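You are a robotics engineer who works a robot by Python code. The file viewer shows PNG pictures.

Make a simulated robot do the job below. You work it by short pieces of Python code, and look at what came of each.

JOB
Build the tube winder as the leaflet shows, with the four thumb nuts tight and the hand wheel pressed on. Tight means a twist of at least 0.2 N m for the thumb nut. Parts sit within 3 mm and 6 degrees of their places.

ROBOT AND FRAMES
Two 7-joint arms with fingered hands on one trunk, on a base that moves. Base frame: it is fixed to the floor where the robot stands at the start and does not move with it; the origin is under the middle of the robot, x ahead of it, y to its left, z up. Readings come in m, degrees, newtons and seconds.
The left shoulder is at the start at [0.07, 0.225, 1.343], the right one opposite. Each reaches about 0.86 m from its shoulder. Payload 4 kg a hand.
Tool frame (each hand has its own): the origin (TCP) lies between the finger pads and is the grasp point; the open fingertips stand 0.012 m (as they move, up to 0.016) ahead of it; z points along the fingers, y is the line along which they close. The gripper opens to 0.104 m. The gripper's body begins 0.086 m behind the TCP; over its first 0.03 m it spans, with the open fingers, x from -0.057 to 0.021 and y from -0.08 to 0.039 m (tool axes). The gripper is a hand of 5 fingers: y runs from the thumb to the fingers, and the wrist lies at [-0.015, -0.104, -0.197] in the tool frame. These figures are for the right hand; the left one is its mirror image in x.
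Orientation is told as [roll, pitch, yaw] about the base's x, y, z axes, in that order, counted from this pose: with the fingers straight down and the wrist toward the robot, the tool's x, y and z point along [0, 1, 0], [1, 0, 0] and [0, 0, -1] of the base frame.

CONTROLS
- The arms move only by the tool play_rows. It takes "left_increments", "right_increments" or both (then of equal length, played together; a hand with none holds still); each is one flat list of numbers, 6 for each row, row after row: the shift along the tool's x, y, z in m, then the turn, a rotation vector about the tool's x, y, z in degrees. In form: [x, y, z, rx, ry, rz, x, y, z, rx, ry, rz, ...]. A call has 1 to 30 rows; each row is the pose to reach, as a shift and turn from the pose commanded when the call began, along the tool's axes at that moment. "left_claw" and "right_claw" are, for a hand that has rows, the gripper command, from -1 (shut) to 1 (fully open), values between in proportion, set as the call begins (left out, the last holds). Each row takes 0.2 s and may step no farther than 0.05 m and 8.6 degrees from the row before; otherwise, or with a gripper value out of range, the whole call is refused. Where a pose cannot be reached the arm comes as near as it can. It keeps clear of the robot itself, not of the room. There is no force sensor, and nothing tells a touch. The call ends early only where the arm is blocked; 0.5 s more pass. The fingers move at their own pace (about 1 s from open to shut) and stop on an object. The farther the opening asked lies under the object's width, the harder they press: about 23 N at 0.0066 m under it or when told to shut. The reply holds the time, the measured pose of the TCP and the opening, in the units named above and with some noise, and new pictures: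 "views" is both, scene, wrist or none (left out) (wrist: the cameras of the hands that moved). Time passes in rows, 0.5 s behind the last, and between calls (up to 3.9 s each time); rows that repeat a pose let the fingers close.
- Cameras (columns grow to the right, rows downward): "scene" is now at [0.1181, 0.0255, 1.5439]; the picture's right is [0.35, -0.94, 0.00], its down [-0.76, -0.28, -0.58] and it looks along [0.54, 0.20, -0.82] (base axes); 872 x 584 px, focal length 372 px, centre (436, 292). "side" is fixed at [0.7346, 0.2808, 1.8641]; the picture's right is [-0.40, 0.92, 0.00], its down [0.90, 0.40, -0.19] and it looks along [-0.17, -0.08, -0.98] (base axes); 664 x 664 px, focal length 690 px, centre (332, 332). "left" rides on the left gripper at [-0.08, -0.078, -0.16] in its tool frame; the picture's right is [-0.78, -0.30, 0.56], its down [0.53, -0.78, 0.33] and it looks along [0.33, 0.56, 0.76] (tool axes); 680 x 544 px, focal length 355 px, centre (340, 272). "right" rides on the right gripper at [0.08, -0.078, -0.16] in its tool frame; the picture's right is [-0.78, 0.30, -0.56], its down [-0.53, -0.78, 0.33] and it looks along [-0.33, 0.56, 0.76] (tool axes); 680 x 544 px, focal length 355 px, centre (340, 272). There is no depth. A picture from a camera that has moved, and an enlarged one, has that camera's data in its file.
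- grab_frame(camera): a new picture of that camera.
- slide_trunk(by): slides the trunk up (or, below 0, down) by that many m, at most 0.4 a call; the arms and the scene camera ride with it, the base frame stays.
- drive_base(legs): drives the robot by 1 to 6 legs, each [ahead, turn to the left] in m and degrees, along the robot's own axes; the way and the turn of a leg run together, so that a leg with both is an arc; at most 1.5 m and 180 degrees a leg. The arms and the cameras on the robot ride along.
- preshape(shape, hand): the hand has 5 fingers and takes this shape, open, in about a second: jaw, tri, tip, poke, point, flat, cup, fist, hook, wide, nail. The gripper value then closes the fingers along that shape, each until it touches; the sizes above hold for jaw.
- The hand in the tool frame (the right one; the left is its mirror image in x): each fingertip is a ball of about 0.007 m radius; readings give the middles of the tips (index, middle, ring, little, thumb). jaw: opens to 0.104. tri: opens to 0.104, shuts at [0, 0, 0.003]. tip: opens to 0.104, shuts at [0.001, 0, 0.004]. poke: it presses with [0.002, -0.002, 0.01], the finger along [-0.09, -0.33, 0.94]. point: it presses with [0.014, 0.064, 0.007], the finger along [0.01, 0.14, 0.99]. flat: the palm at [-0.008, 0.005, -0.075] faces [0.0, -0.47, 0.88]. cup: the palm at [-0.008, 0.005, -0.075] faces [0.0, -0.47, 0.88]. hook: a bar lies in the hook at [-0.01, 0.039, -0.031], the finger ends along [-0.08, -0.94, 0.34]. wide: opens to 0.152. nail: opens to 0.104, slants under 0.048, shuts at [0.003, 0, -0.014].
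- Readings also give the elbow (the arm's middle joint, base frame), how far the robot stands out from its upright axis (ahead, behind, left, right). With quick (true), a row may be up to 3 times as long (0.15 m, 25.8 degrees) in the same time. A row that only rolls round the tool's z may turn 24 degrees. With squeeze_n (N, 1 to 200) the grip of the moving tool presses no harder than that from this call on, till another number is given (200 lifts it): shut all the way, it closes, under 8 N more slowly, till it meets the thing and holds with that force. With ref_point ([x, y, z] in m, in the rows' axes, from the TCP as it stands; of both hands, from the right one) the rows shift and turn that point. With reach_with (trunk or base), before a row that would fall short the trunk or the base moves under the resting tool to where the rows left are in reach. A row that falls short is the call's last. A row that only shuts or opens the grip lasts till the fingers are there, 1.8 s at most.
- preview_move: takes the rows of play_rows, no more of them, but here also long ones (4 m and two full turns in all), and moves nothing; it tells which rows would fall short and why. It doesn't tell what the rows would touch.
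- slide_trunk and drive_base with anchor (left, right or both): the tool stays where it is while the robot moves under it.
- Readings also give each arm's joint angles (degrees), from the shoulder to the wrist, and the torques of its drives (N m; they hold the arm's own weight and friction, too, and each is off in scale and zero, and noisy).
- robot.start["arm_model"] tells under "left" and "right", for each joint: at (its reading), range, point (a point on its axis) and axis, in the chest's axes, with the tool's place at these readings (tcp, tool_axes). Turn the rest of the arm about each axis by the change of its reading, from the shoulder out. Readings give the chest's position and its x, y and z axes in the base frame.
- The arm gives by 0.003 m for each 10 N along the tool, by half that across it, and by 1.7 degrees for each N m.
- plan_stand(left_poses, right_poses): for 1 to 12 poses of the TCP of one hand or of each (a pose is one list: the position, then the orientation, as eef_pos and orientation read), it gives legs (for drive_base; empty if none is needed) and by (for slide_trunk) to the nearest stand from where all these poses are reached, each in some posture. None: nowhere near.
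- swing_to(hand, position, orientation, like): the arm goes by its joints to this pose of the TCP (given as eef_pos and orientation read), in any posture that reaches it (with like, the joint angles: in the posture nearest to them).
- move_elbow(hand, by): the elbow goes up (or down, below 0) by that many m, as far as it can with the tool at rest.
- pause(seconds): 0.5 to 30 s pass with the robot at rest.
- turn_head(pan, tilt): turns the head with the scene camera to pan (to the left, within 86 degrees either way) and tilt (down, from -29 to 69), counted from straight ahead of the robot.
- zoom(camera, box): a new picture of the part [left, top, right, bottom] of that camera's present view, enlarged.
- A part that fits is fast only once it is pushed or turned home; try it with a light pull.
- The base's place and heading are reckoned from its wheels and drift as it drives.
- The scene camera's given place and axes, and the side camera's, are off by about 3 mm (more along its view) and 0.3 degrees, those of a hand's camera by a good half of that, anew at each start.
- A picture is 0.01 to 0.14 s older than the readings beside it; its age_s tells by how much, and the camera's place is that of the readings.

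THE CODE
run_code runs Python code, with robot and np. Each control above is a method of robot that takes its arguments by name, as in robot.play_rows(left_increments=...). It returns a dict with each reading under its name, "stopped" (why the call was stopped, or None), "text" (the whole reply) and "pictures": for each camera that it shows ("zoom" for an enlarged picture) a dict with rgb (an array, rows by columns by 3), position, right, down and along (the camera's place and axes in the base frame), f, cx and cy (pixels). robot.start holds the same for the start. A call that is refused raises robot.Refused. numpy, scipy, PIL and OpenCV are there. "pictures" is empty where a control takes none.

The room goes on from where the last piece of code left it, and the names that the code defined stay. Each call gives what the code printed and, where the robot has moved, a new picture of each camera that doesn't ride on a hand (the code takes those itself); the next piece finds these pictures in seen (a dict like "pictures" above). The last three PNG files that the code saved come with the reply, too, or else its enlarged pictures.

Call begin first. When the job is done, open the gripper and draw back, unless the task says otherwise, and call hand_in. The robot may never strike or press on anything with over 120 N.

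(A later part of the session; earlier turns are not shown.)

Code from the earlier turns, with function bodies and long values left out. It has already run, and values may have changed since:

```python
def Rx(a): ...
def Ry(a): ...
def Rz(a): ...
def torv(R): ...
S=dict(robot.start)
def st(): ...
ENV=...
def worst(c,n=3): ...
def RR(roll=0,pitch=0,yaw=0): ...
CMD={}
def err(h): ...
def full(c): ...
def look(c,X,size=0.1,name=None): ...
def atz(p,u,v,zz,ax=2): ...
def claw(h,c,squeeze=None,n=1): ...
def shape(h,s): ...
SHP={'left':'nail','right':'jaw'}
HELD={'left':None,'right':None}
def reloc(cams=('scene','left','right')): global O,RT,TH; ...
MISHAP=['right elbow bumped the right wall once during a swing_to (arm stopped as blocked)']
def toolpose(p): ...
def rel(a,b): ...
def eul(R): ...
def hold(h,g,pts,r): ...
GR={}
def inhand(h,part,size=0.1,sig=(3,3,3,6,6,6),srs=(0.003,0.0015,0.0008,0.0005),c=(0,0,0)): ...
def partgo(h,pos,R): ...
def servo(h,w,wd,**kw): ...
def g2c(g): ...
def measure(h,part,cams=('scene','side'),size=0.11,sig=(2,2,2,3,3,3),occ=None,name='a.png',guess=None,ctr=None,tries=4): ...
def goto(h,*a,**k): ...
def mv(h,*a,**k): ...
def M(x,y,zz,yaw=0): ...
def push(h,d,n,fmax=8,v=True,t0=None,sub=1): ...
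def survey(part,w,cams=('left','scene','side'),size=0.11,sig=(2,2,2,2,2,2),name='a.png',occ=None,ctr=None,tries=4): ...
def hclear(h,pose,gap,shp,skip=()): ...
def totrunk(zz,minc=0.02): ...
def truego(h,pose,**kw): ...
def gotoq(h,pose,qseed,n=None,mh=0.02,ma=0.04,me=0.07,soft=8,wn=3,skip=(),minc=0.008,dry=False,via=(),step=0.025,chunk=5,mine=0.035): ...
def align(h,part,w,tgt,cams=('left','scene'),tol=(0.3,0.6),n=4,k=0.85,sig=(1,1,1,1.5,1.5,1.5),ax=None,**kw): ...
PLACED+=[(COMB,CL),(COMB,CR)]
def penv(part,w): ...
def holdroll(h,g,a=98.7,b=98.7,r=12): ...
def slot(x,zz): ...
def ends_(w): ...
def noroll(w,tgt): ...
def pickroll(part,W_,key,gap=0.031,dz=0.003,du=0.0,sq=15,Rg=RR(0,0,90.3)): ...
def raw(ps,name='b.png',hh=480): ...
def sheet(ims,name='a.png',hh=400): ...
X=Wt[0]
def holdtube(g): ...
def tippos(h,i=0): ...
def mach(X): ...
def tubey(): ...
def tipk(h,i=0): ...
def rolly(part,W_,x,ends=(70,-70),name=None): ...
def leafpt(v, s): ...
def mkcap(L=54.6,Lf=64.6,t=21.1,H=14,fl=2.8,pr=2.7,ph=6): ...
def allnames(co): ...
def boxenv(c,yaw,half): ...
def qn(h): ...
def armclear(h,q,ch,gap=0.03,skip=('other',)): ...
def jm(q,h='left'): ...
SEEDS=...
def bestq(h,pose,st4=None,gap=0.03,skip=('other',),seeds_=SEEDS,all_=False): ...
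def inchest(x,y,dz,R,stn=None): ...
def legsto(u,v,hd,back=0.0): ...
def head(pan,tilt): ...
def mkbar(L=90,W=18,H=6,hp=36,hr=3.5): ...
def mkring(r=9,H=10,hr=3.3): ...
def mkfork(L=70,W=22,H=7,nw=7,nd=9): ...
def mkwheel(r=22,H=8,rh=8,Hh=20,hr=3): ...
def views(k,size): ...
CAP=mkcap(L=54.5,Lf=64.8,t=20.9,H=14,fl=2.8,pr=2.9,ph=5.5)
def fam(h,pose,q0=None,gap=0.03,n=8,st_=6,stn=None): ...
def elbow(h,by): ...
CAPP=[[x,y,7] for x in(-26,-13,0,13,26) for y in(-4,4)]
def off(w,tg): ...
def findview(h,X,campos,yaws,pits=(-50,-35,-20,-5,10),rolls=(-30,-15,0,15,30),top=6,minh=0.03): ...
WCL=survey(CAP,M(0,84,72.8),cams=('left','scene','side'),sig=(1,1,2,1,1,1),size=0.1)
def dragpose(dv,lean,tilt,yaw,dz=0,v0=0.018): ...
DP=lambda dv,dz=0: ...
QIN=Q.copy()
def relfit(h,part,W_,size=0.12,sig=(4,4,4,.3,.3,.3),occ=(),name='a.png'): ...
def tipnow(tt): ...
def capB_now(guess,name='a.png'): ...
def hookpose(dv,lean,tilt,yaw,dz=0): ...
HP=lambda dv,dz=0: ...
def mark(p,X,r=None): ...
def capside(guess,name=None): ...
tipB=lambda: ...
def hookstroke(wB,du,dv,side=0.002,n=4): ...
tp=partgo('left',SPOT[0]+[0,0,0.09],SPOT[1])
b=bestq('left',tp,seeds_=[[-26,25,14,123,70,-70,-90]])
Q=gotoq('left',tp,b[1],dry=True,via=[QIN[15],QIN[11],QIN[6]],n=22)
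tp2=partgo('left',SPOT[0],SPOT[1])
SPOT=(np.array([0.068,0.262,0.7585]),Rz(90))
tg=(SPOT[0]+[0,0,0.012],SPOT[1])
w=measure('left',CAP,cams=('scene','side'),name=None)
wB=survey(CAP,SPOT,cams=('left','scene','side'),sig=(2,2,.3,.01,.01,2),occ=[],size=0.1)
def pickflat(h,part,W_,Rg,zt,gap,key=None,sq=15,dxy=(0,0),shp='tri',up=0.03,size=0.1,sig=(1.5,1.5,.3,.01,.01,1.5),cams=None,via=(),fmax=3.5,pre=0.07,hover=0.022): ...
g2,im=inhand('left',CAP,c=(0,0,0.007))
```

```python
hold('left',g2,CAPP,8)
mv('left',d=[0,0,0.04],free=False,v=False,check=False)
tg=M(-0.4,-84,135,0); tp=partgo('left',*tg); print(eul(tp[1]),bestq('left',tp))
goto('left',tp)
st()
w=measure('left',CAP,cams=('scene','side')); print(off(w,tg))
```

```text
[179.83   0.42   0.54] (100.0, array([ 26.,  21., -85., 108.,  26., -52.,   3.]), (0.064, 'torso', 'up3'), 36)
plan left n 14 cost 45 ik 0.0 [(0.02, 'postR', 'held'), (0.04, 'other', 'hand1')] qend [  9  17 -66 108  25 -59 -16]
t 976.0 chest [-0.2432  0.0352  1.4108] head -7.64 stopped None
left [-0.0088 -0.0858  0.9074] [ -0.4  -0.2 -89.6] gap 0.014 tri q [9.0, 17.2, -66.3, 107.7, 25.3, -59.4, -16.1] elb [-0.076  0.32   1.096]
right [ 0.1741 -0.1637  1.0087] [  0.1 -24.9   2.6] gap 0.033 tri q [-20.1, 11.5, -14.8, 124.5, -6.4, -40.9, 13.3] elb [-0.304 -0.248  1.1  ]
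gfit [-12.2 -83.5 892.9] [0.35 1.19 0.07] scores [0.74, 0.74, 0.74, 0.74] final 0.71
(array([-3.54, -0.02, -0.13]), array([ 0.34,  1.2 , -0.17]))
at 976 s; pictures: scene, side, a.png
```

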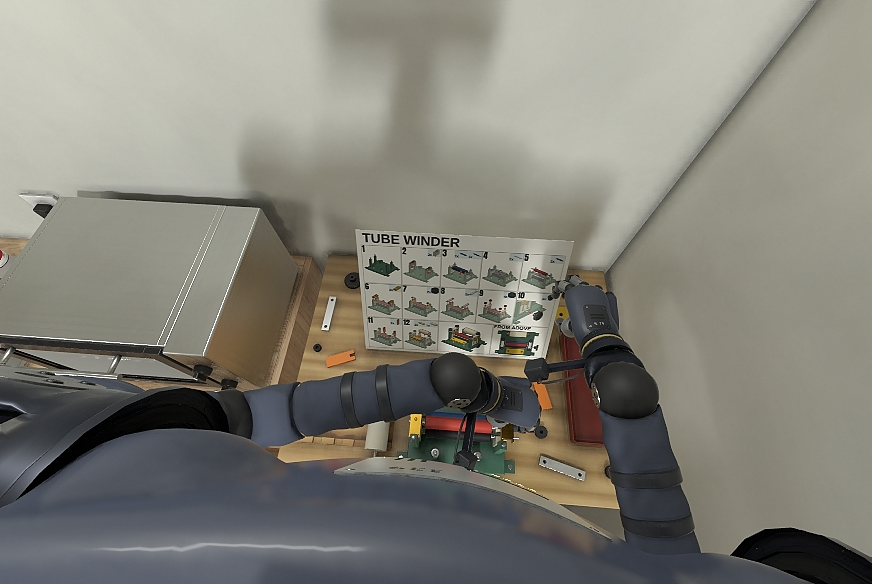

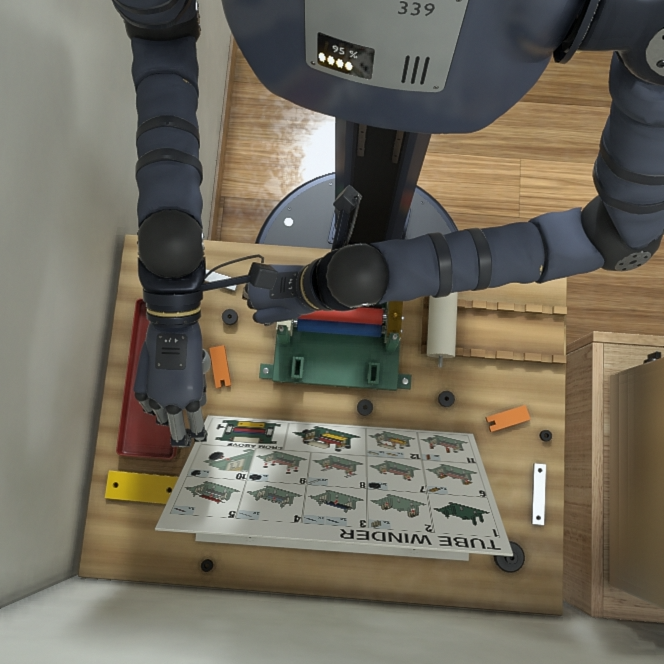

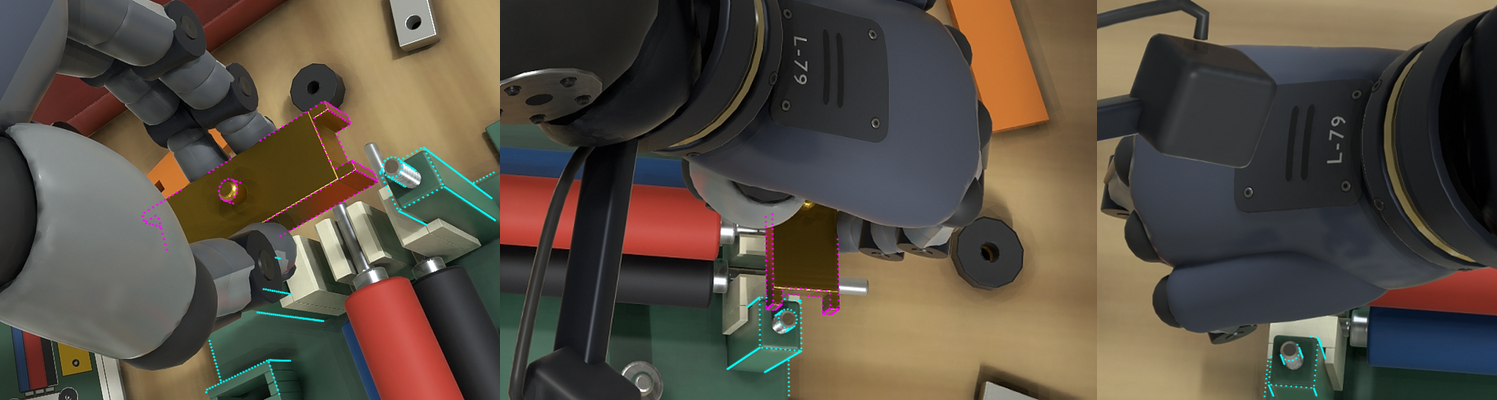

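```python
servo('left',w,M(-0.3,-84,120,0),v=False)
w=measure('left',CAP,cams=('scene',),size=0.09,name=None); print(off(w,M(-0.3,-84,120,0)))
tg=M(-0.3,-84,100.5,0)
w=align('left',CAP,w,tg,cams=('scene',),tol=(0.3,0.5),n=5,k=0.6,size=0.09)
print(off(w,tg))
```

```text
gfit [ -9.1 -83.6 877.2] [0.16 0.24 0.19] scores [0.73, 0.73, 0.73, 0.73] final 0.7
(array([-0.56, -0.16, -0.83]), array([ 0.16,  0.25, -0.05]))
gfit [ -7.8 -83.7 858.6] [-0.11 -0.53  0.01] scores [0.7, 0.7, 0.7, 0.7] final 0.68
  off [ 0.73 -0.28  0.02] [-0.12 -0.52 -0.23]
gfit [ -8.  -83.9 859.2] [-0.2  -0.13  0.6 ] scores [0.71, 0.71, 0.71, 0.71] final 0.67
  off [ 0.53 -0.43  0.65] [-0.2  -0.13  0.36]
gfit [ -9.3 -83.9 859. ] [ 0.24 -0.29  0.33] scores [0.72, 0.72, 0.72, 0.71] final 0.69
  off [-0.79 -0.49  0.48] [ 0.24 -0.29  0.09]
gfit [ -8.3 -83.  858. ] [-0.16 -0.79  0.47] scores [0.7, 0.7, 0.69, 0.69] final 0.67
  off [ 0.25  0.45 -0.5 ] [-0.16 -0.79  0.23]
gfit [ -8.2 -83.1 858.6] [-0.03  0.02  0.38] scores [0.72, 0.71, 0.71, 0.71] final 0.7
  off [0.35 0.34 0.09] [-0.03  0.02  0.14]
(array([0.35, 0.34, 0.09]), array([-0.03,  0.02,  0.14]))
at 980 s; pictures: scene, side, a.png
```

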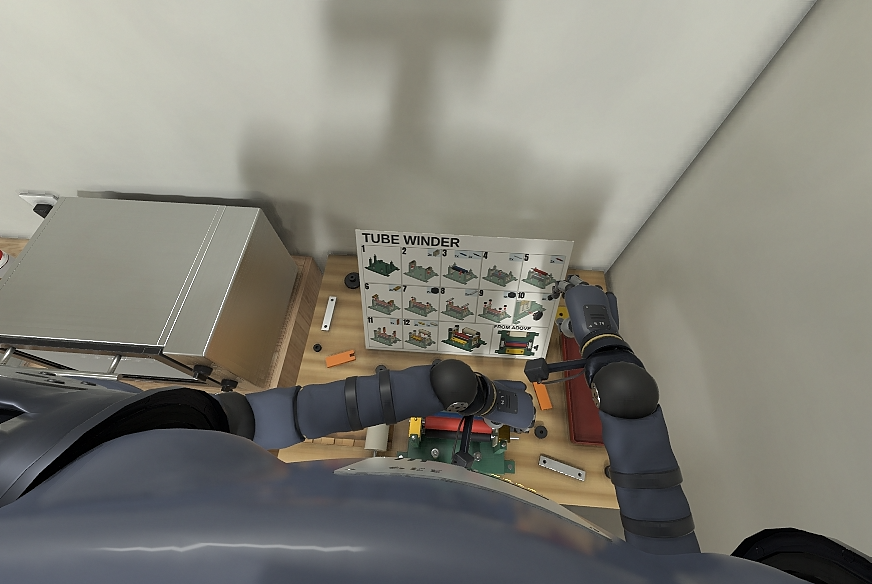

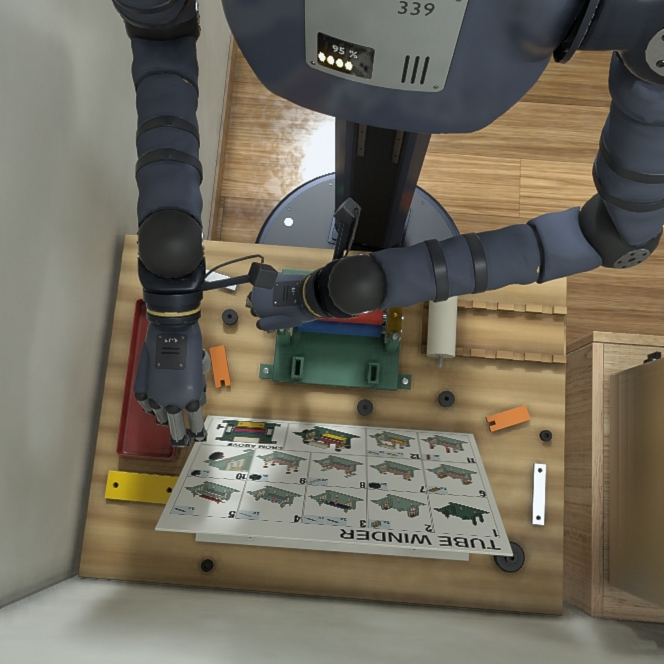

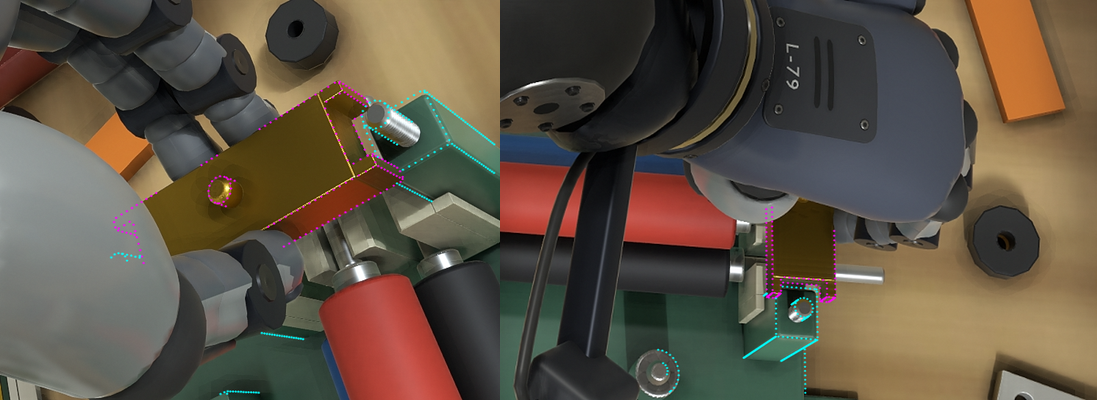

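```python
ok=push('left',[-0.0003,-0.0003,-0.010],7,fmax=4); print(ok)
w=measure('left',CAP,cams=('scene',),size=0.09); print(off(w,M(-0.3,-84,90.5)))
```

```text
1.4 [-0.0, 0.0, 0.0] [-0.1, -0.3, -0.6]
2.9 [-0.6, -0.1, 0.3] [-1.2, -0.1, 0.4]
4.3 [-0.7, -0.0, 0.2] [-1.2, -0.2, 1.3]
5.7 [-0.7, 0.3, 0.1] [-0.0, 0.9, 1.2]
7.1 [-0.1, -0.5, 0.6] [-0.5, 0.2, 0.3]
8.6 [-1.6, -0.5, 0.2] [-0.1, -0.6, 1.0]
10.0 [-1.0, -1.1, -0.6] [-0.1, 0.7, -0.6]
True
gfit [ -7.9 -83.1 849.2] [ 0.1  -0.16  0.15] scores [0.65, 0.65, 0.65, 0.65] final 0.64
(array([0.67, 0.31, 0.64]), array([ 0.1 , -0.16, -0.09]))
at 984 s; pictures: scene, side, a.png
```

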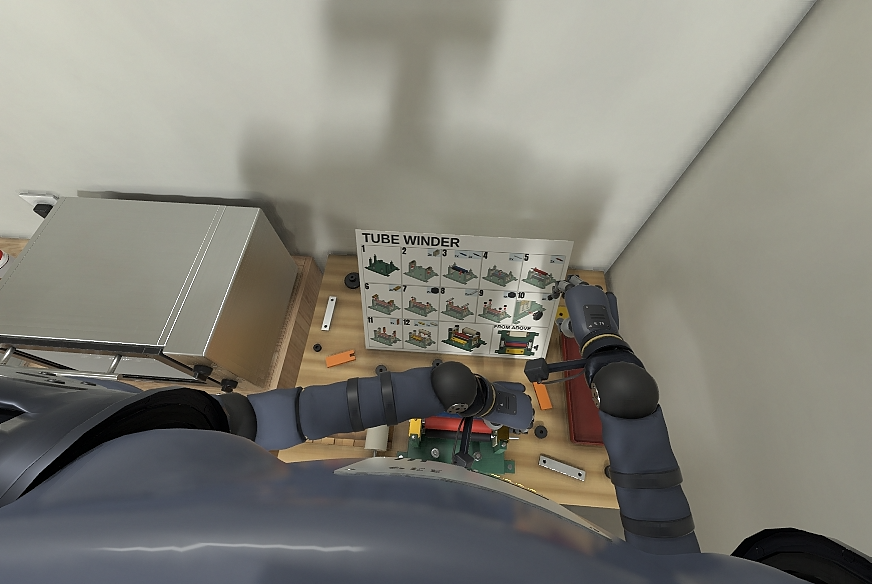

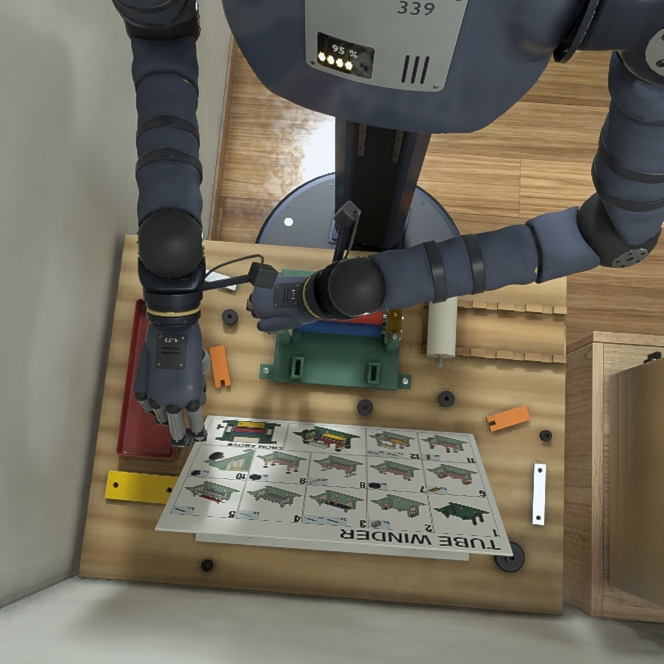

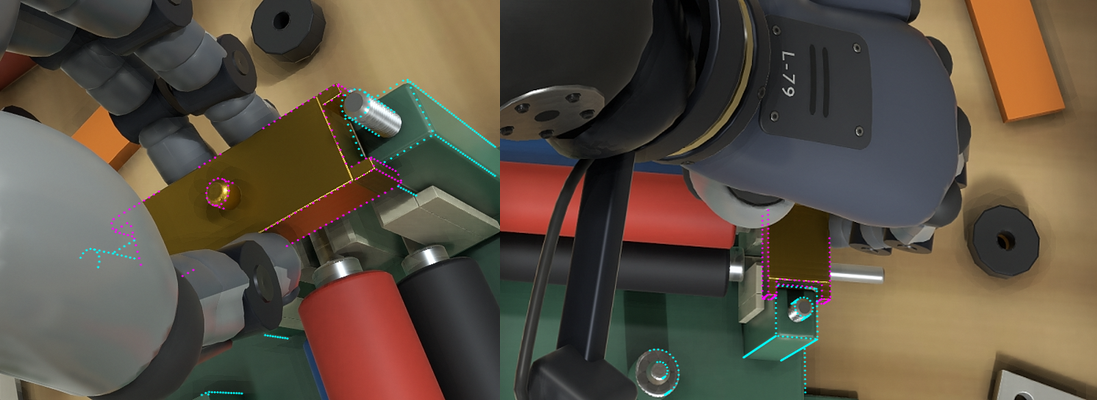

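```python
print(push('left',[-0.0005,-0.0002,-0.0135],8,fmax=4))
print(claw('left',g2c(0.028),n=4)); HELD['left']=None
print(push('left',[0,0,0.03],5,fmax=6,v=False))
mv('left',d=[0,0.0,0.03],free=False,check=False,v=False)
mv('left',d=[-0.0,0.075,0.0],free=False,v=False)
WCR=survey(CAP,M(0,-84,73.2),cams=('left','scene','side'),sig=(1,1,2,1,1,1),size=0.1)
print(mach(WCR[0]),eul(WCR[1]))
```

```text
1.7 [-0.0, 0.0, 0.0] [0.7, 0.2, 0.4]
3.4 [-0.0, -0.8, 1.1] [0.6, 0.3, 0.1]
5.1 [0.0, -1.2, -0.5] [-0.5, 1.0, -0.5]
6.8 [0.0, -0.7, 0.2] [1.1, 0.3, -0.4]
8.4 [-0.2, -1.0, 0.3] [-0.6, -0.3, 0.5]
10.1 [0.4, -1.7, -0.1] [-0.4, 1.0, -0.7]
11.8 [1.1, -1.0, -0.3] [0.1, -0.6, 0.3]
13.5 [1.0, -1.4, -1.7] [-0.2, -0.1, 1.0]
True
0.0257
True
gfit [ -8.8 -83.6 830.5] [-0.09 -0.05 -0.21] scores [0.74, 0.74, 0.74, 0.74] final 0.72
[ -0.6 -84.2  72.5] [-0.09 -0.05 -0.21]
at 995 s; pictures: scene, side, a.png
```

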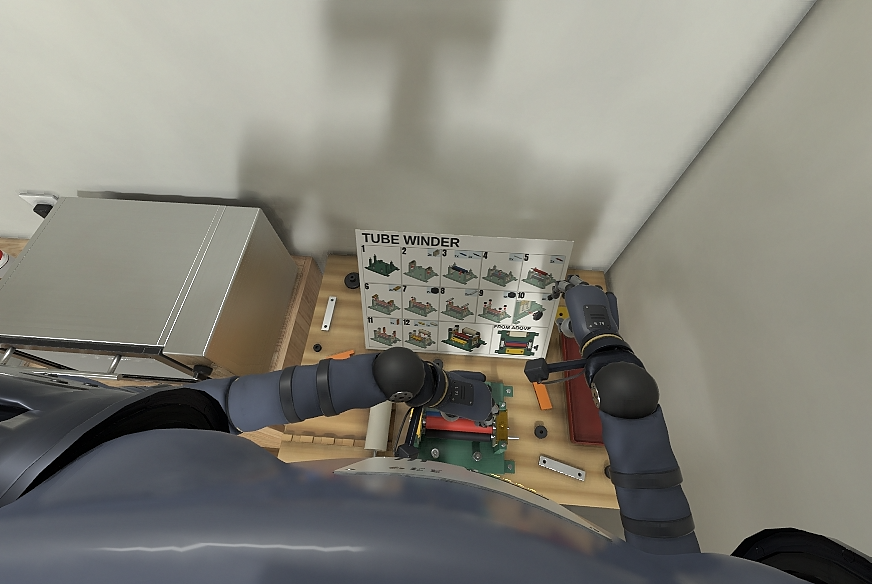

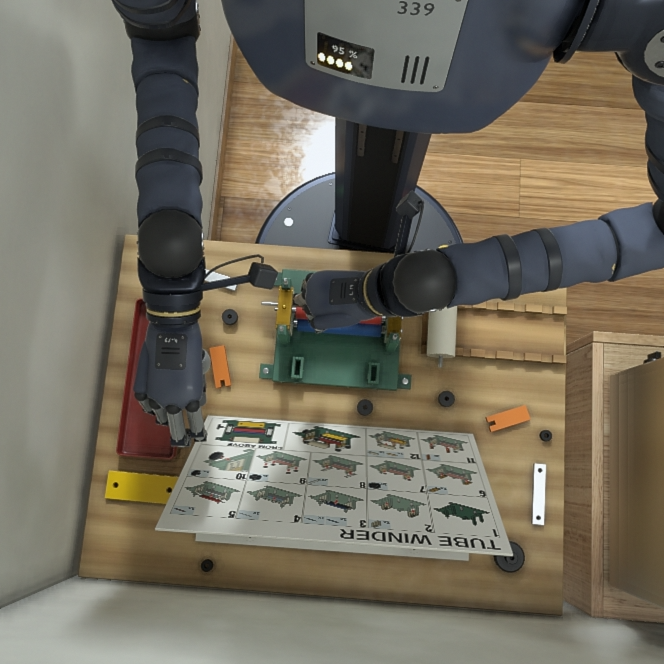

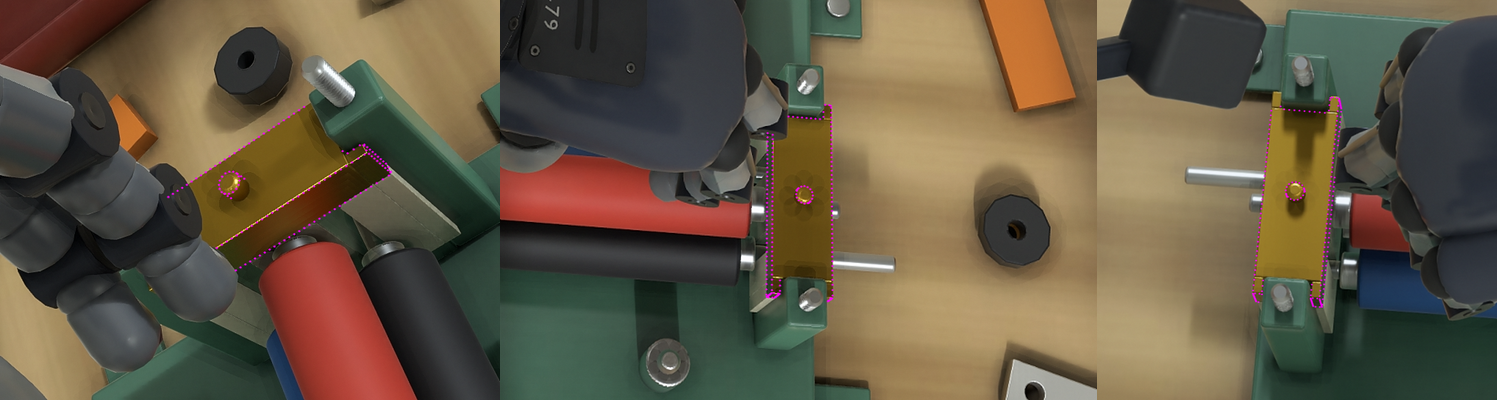

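```python
PLACED.append((CAP,WCR)); ENV['capR']=penv(CAP,WCR)
WsL=(np.array([0.1467,0.3395,0.759]),np.eye(3)); SPACER=mkring(8.87,8.3,3.7)
goto('left',(WsL[0]+[0,0,0.10],RR(0,0,-15)))
shape('left','nail'); ims=[]
for gp_ in (0.06,0.04,0.028,0.016,0.0):
    claw('left',g2c(gp_),n=5); ft=np.array(S['left_fingertips']); print(gp_,S['left_finger_gap'],(ft[[0,4]]*1000).round(1).tolist(),(ft[1]*1000).round(1))
    if gp_ in(0.028,0.016,0.0): ims+=[look('left',CMD['left'][0],0.07),look('scene',CMD['left'][0],0.07)]
claw('left',g2c(0.028),n=5)
sheet(ims)
```

```text
plan left n 12 cost 30 ik 0.0 [(0.031, 'oven', 'hand7'), (0.05, 'postR', 'hand31')] qend [-28  47 -11 104  22 -30  23]
0.06 0.0601 [[-0.7, 37.5, -4.4], [-0.3, -37.3, -6.5]] [  9.6  -2.8 -46.9]
0.04 0.0404 [[-1.0, 27.1, -13.3], [-0.9, -28.5, -14.9]] [  8.1  -3.5 -47. ]
0.028 0.0279 [[-2.1, 21.2, -13.9], [-2.3, -21.7, -15.3]] [  8.1  -3.5 -47. ]
0.016 0.0147 [[-3.8, 14.9, -13.3], [-3.4, -16.1, -15.1]] [  8.1  -3.5 -47. ]
0.0 0.0 [[-4.6, 3.2, -13.6], [-2.0, -7.5, -14.8]] [  8.1  -3.8 -54.9]
at 1013 s; pictures: scene, side, a.png
```

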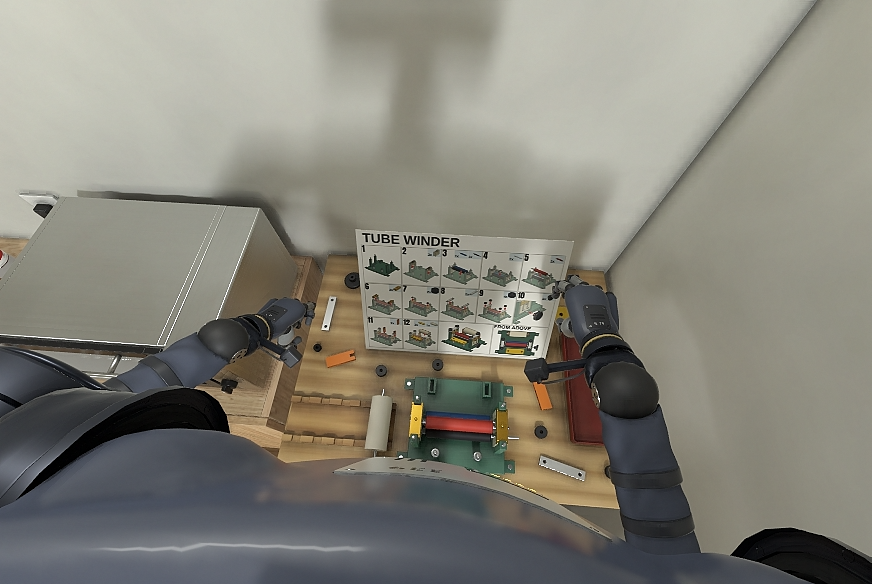

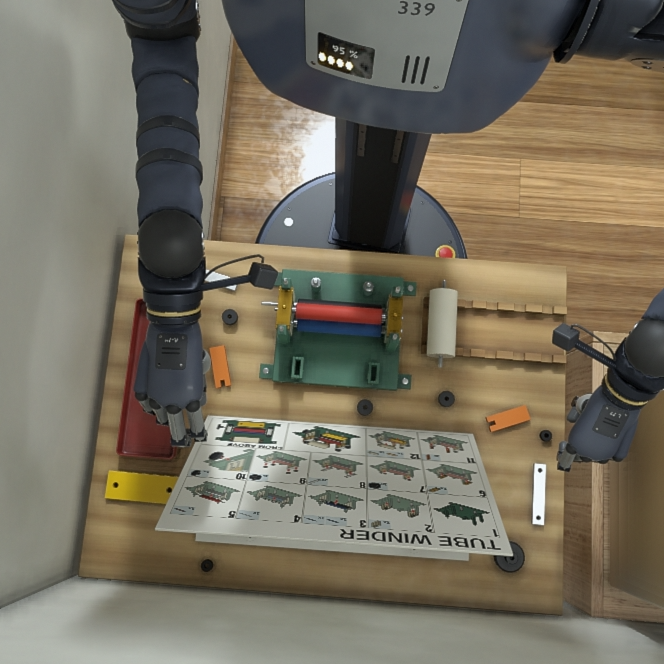

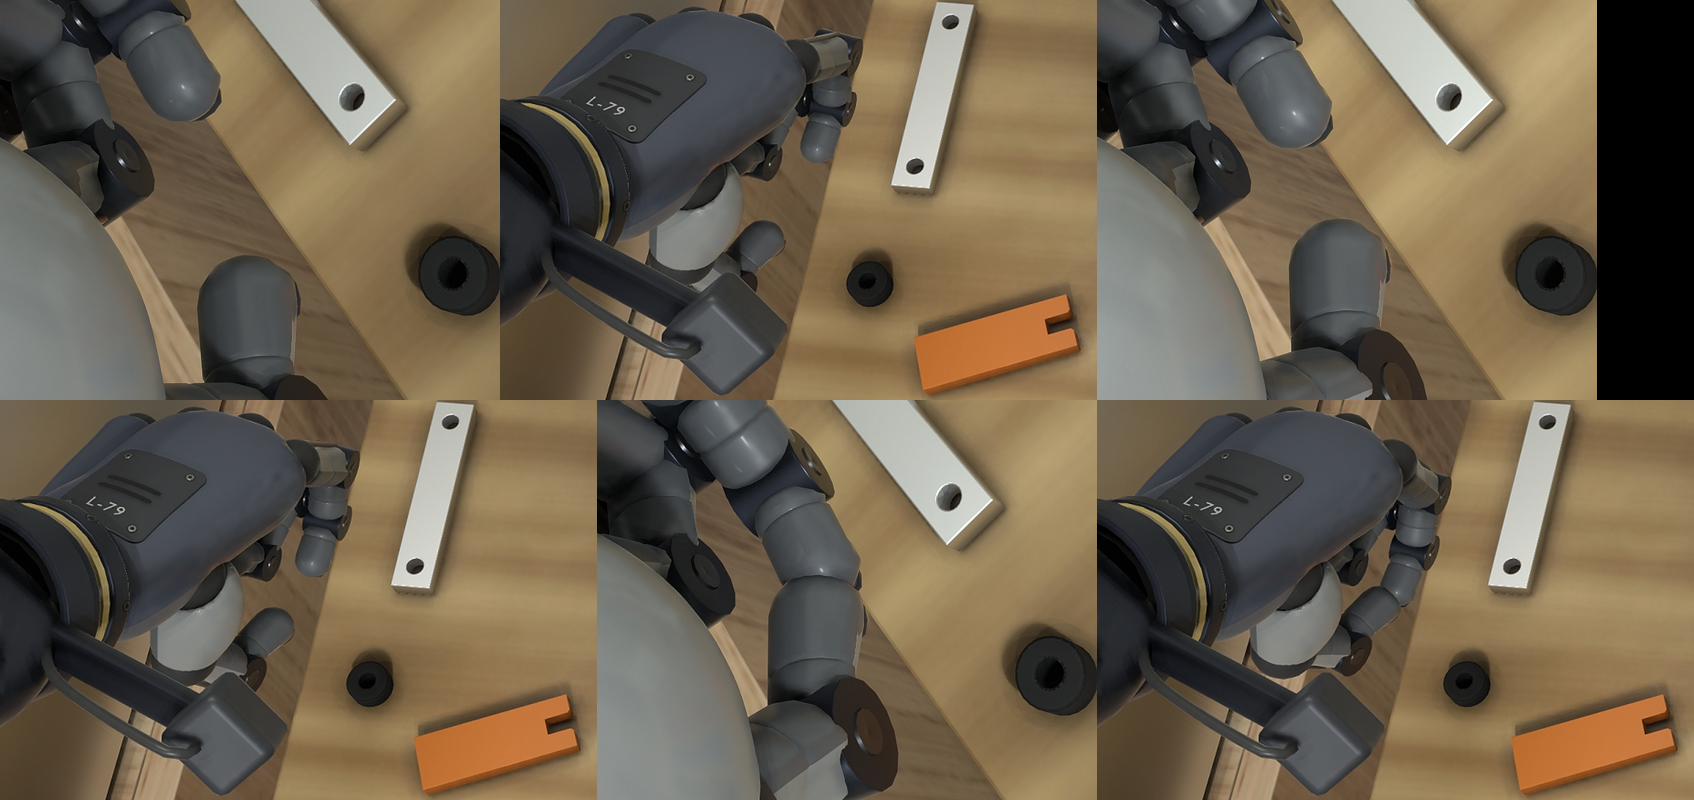

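```python
ENV['spacerL']=penv(SPACER,WsL)
pickflat('left',SPACER,WsL,RR(0,0,-8),0.0112,0.028,key='spacerL',sq=8,shp='tip',size=0.06,sig=(1.5,1.5,.2,.01,.01,.01),up=0.02,pre=0.06,fmax=5)
SPP=[[0,0,4]]
hold('left',GR['left'],SPP,10)
w=measure('left',SPACER,cams=('scene',),size=0.06,sig=(2,2,2,8,8,.01)); print(GR['left'][0]*1000,eul(w[1]))
```

```text
grasp clearance [(0.0012, 'table', 26), (0.0161, 'barL', 27), (0.022, 'orangeL', 19)] (array([-22.,  28.,  -5.,  86.,  22., -25.,   6.]), (0.022, 'oven', 'fore5'), 44)
plan left n 8 cost 6 ik 0.0 [(0.035, 'oven', 'hand1'), (0.053, 'spacerL', 'hand26')] qend [-27  39  -9 100  15 -31  26]
true-cmd [ 0.3 -0.5 -0. ] [ 0.03  0.   -0.05]
gfit [146.7 339.2 759.1] [0. 0. 0.] scores [0.58, 0.58, 0.58, 0.58] final 0.57
hand rel [-0.4 -0.  22.6] yaw off [0. 0. 0.]
down True [ 0.5 -0.8  2.5] gap 0.012 [[-0.0018, 0.0126, 0.0033], [0.0087, -0.0038, -0.0469], [0.0255, -0.0067, -0.0558], [0.0355, -0.0082, -0.0623], [0.0004, -0.0169, 0.003]]
gap 0.0116
gfit [144.2 340.1 776.5] [ 0.91 -3.01 -0.1 ] scores [0.61, 0.6, 0.6, 0.6] final 0.6
[ 0.3163 -1.9497 13.5148] [ 0.91 -3.01 -0.1 ]
at 1026 s; pictures: scene, side, b.png, a.png
```

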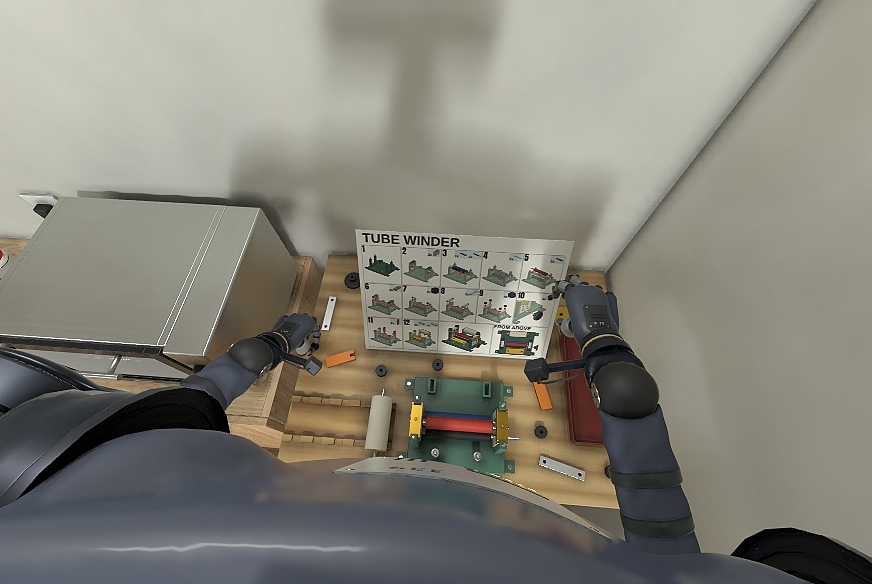

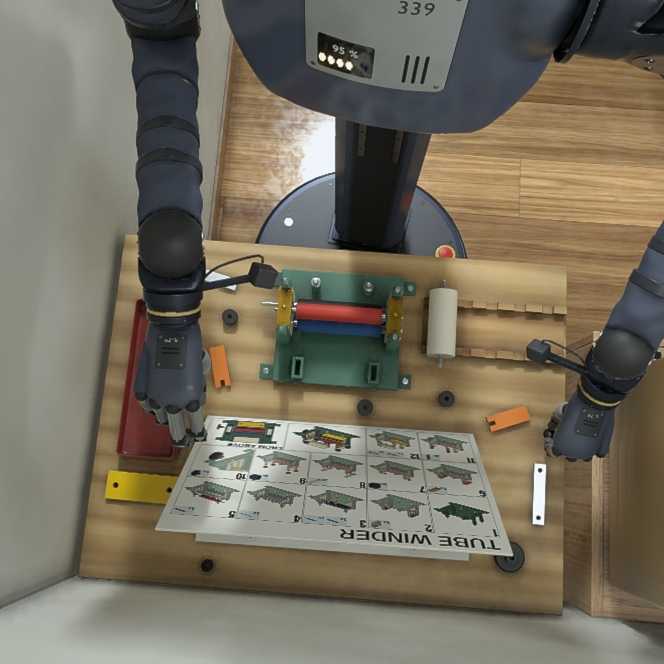

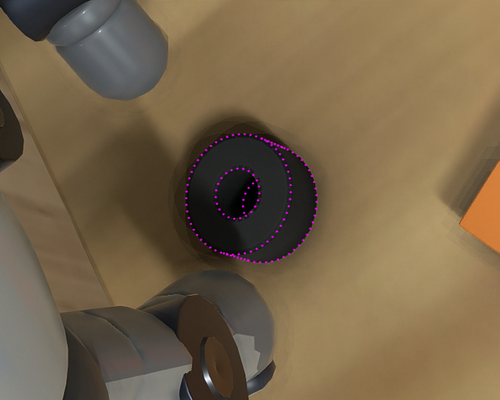

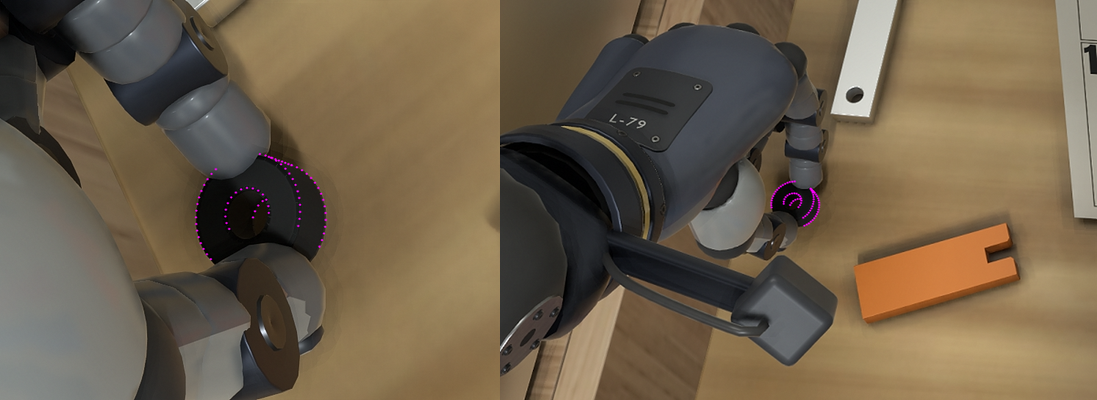

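```python
for i in range(3): print(claw('left',-1,n=3),S['left_fingertips'][0],S['left_fingertips'][4])
assert S['left_finger_gap']>0.0105
mv('left',d=[0,-0.01,0.04],free=False,v=False,step=0.008)
PL=WCL[0]+WCL[1]@[0,0,0.014]
Rt=RR(0,0,-90); tp=(PL+[0,0,0.045]-Rt@GR['left'][0],Rt)
goto('left',tp,step=0.02,astep=5)
print(S['left_finger_gap'])
w=measure('left',SPACER,cams=('scene',),size=0.06,sig=(2,2,2,6,6,.01)); print((w[0]-PL)*1000,eul(w[1]),GR['left'][0]*1000)
```

```text
0.0116 [-0.0018, 0.0126, 0.0033] [-0.0006, -0.0145, 0.0018]
0.013 [-0.0018, 0.0126, 0.0033] [-0.0003, -0.0148, 0.0008]
0.0131 [-0.0018, 0.0126, 0.0033] [-0.0003, -0.0148, 0.0008]
plan left n 13 cost 36 ik 0.0 [(0.015, 'postL', 'held'), (0.036, 'capL', 'held')] qend [  1  46 -60 121  38 -46 -26]
0.0
gfit [ -6.9  85.9 892.4] [  4.61  -8.55 -82.39] scores [0.36, 0.36, 0.36, 0.33] final 0.36
[ 2.6742  1.6617 47.0015] [  4.61  -8.55 -82.39] [ 4.0695 -4.182  10.1966]
at 1037 s; pictures: scene, side, a.png
```

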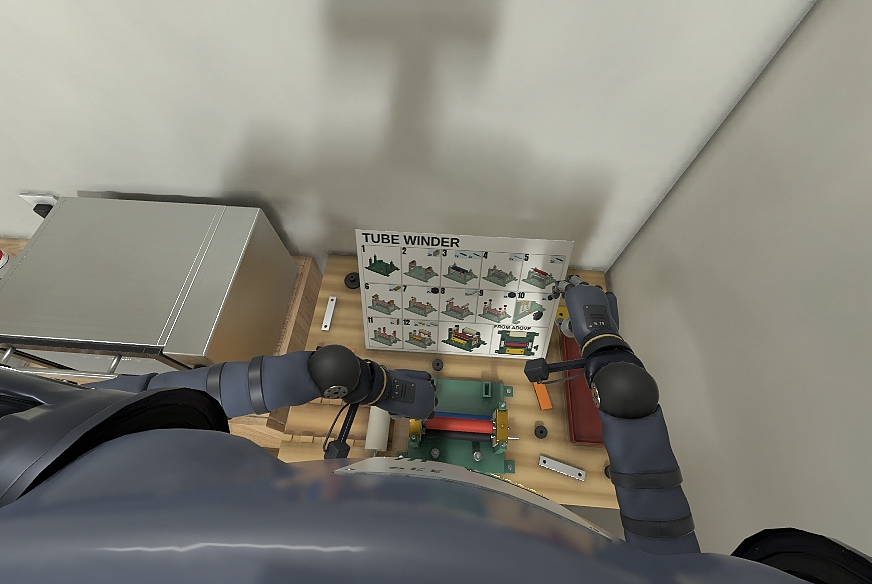

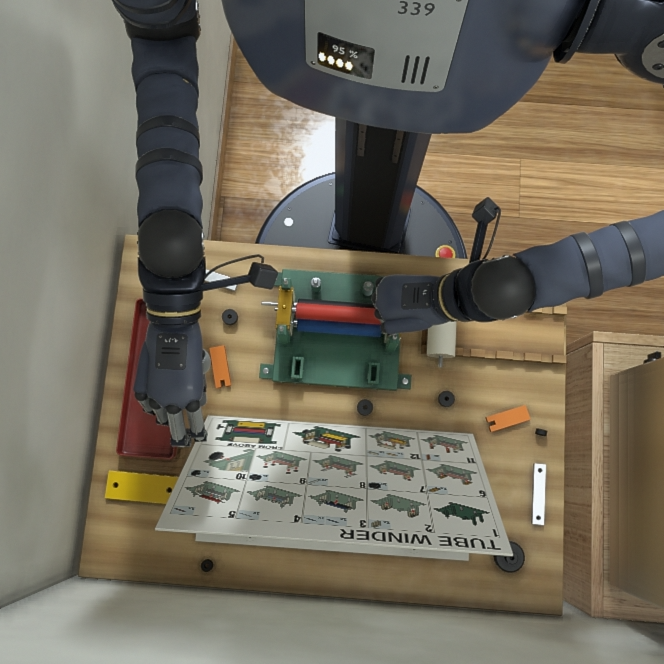

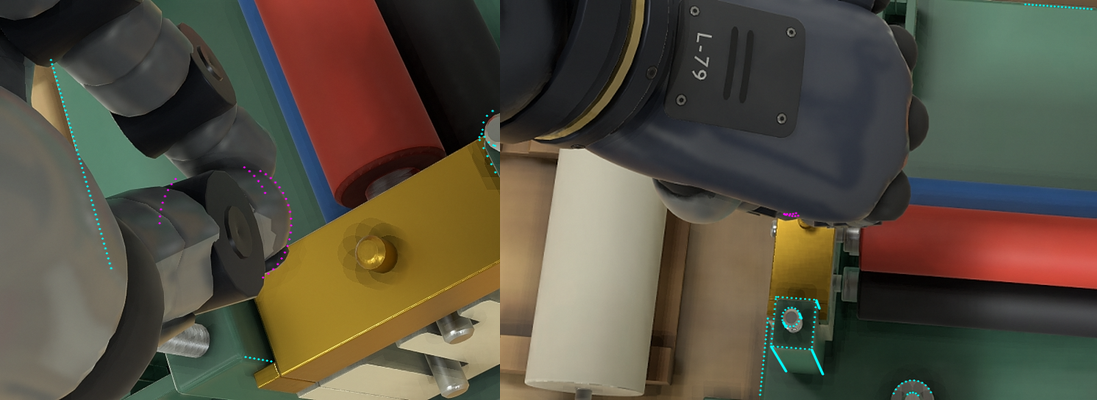

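```python
MISHAP.append('left rubber spacer slipped from the fingertip pinch while lifting and fell a few cm back onto the table')
HELD['left']=None
X=atz(full('side'),(541,432),0.767) if True else None
print(X)
sheet([look('side',X,0.06),look('scene',X,0.06)],'a.png',hh=600)
```

```text
Traceback (most recent call last):
  File "code201", line 3, in <module>
    X=atz(full('side'),(541,432),0.767) if True else None
      ~~~^^^^^^^^^^^^^^^^^^^^^^^^^^^^^^
TypeError: atz() missing 1 required positional argument: 'zz'
at 1037 s; pictures: none, as the robot has not moved
```

```python
X=atz(full('side'),541,432,0.767)
print(X)
sheet([look('side',X,0.06),look('scene',X,0.06)],'a.png',hh=600)
```

```text
[0.1415 0.3307 0.767 ]
at 1037 s; pictures: a.png
```

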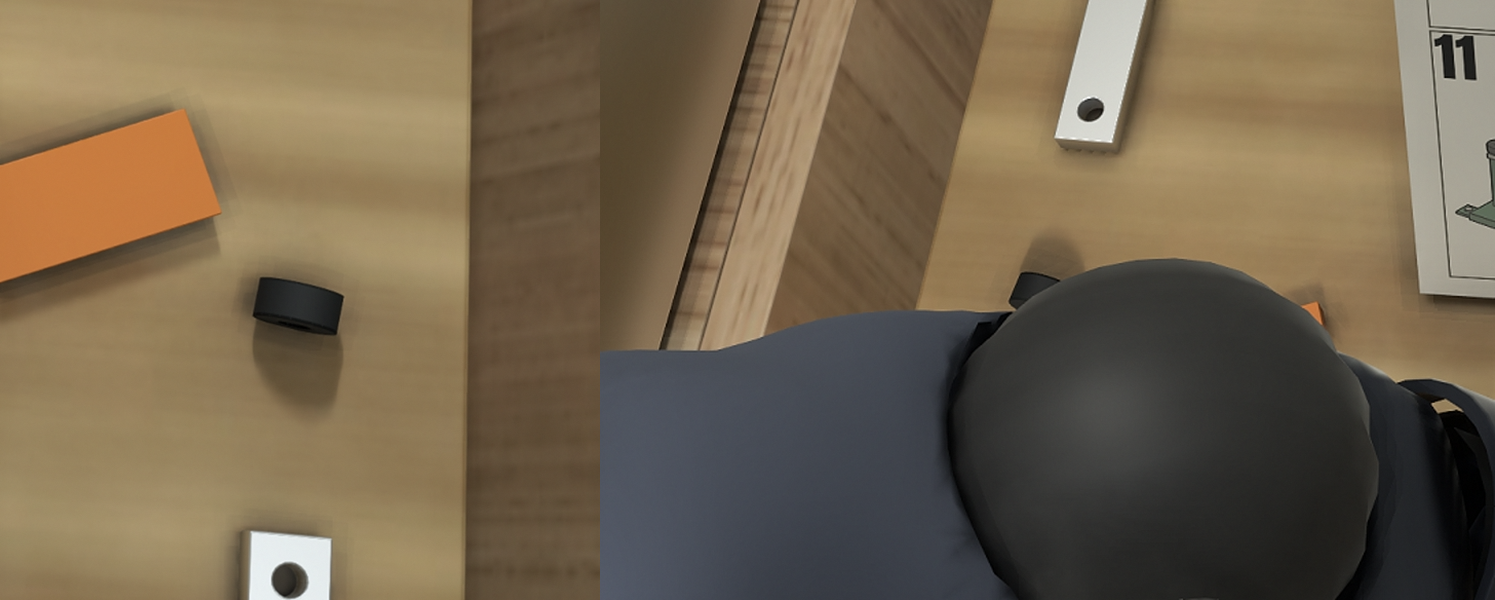

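```python
claw('left',g2c(0.06),n=3)
Rs=Rz(-4)@Ry(90); Ws=(np.array([0.1415-0.004,0.3307,0.759+0.00887]),Rs)
ENV['spacerL']=penv(SPACER,Ws)
goto('left',(np.array([0.16,0.325,0.83]),RR(0,0,-4)))
Ws=survey(SPACER,Ws,cams=('left','side','scene'),sig=(2,2,.3,.01,.01,5),occ=[],size=0.06,tries=8)
print(Ws[0],Ws[1][:,2]); ENV['spacerL']=penv(SPACER,Ws); print(S['left_fingertips'])
```

```text
plan left n 13 cost 27 ik 0.0 [(0.033, 'postL', 'hand19'), (0.039, 'leaf', 'hand26')] qend [-24  33  -8 100  11 -36  27]
gfit [138.1 331.5 767.8] [49.94 90.   39.97] scores [0.67, 0.66, 0.66, 0.66, 0.66, 0.66, 0.66, 0.66] final 0.66
[0.1381 0.3315 0.7678] [ 0.9849 -0.1732  0.    ]
[[-0.0002, 0.0368, 0.004], [0.0087, -0.0047, -0.0474], [0.0248, -0.0068, -0.0547], [0.036, -0.0076, -0.0614], [-0.0004, -0.038, 0.0029]]
at 1044 s; pictures: scene, side, a.png
```

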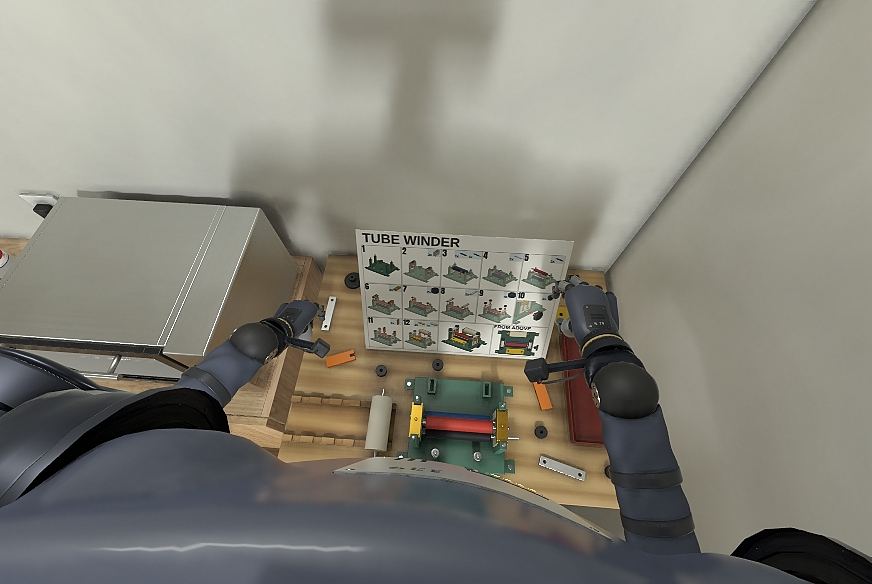

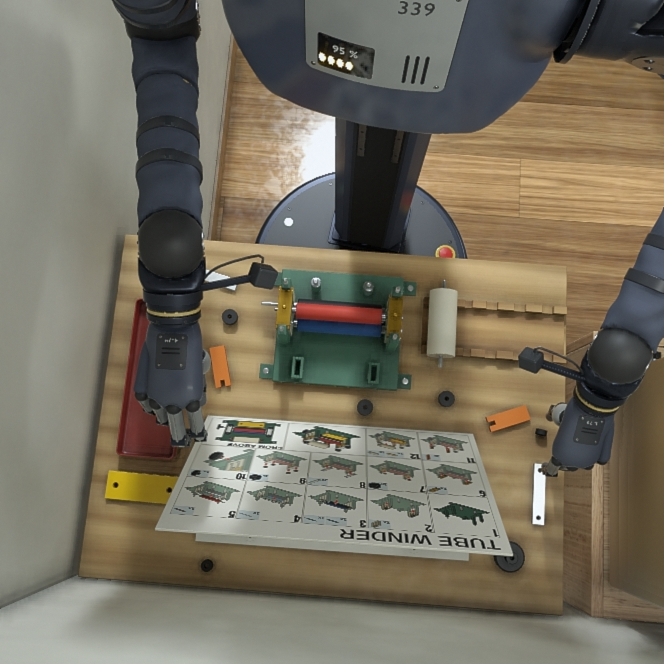

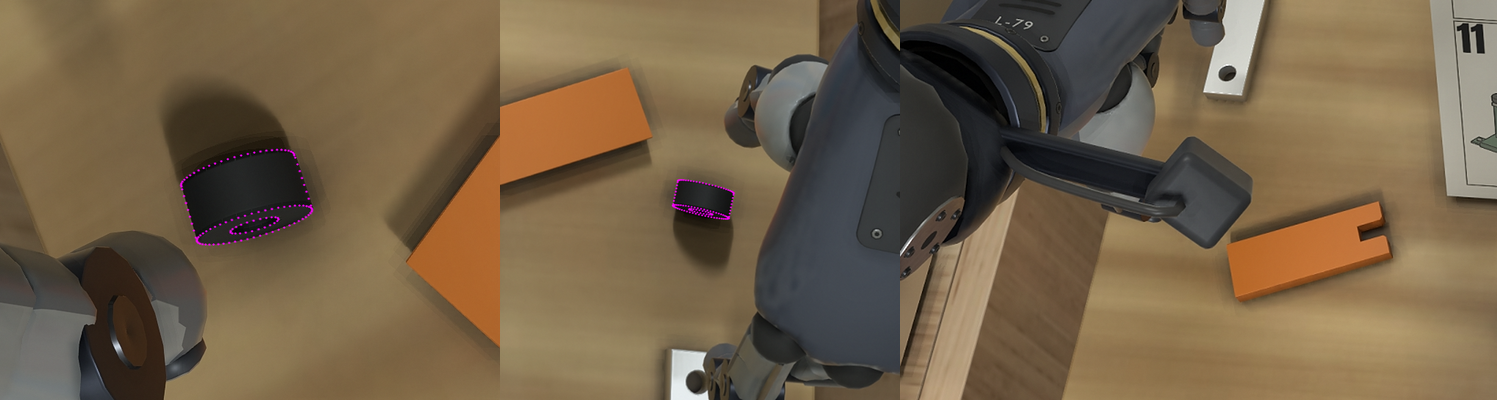

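```python
ax=Ws[1][:,2].copy(); Rt=RR(0,-12,-10)
th=np.array(S['left_fingertips'][4]); goal=np.r_[Ws[0][:2]-ax[:2]*0.013,0.759+0.0165]
tp=(goal-Rt@th,Rt); print(worst(hclear('left',tp,0.06,'tip',('other',)),4),worst(hclear('left',(tp[0]+ax*0.016,Rt),0.06,'tip',('other','spacerL')),3))
truego('left',(tp[0]+[0,0,0.022],Rt),step=0.008,minc=0.004)
tt=relfit('left',SPACER,Ws,size=0.06,sig=(2,2,1,.1,.1,.1),name=None)
mv('left',d=tp[0]-tt[0],free=False,check=False,step=0.005,v=False)
p0=look('left',Ws[0],0.07)
mv('left',d=ax*0.016,free=False,check=False,step=0.002,v=False)
p1_=look('left',Ws[0],0.07)
mv('left',d=[-0.005,0,0.04],free=False,check=False,step=0.008,v=False)
sheet([p0,p1_,look('left',Ws[0],0.07),look('side',Ws[0],0.07)])
```

```text
[(0.005, 'spacerL', 19), (0.0106, 'table', 19), (0.0155, 'orangeL', 19), (0.0177, 'barL', 26)] [(0.0106, 'table', 19), (0.0182, 'barL', 26), (0.0207, 'orangeL', 19)]
true-cmd [ 0.8 -0.9 -0. ] [-0.2   0.25  0.01]
left [0.1605 0.3287 0.8081] [  0. -12. -10.] err [ 0.   0.2 -1.3] [ 0.16 -0.23 -0.05] gap 0.0611 q [-27  31  -8  91   6 -12  25] [(0.019, 'spacerL', 'hand19'), (0.029, 'oven', 'fore5')]
gfit [138.  331.4 767.8] [42.52 89.98 32.55] scores [0.63, 0.63, 0.63, 0.63, 0.63, 0.63] final 0.61
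true-cmd [-0.3 -0.8  1. ]
at 1050 s; pictures: scene, side, a.png
```

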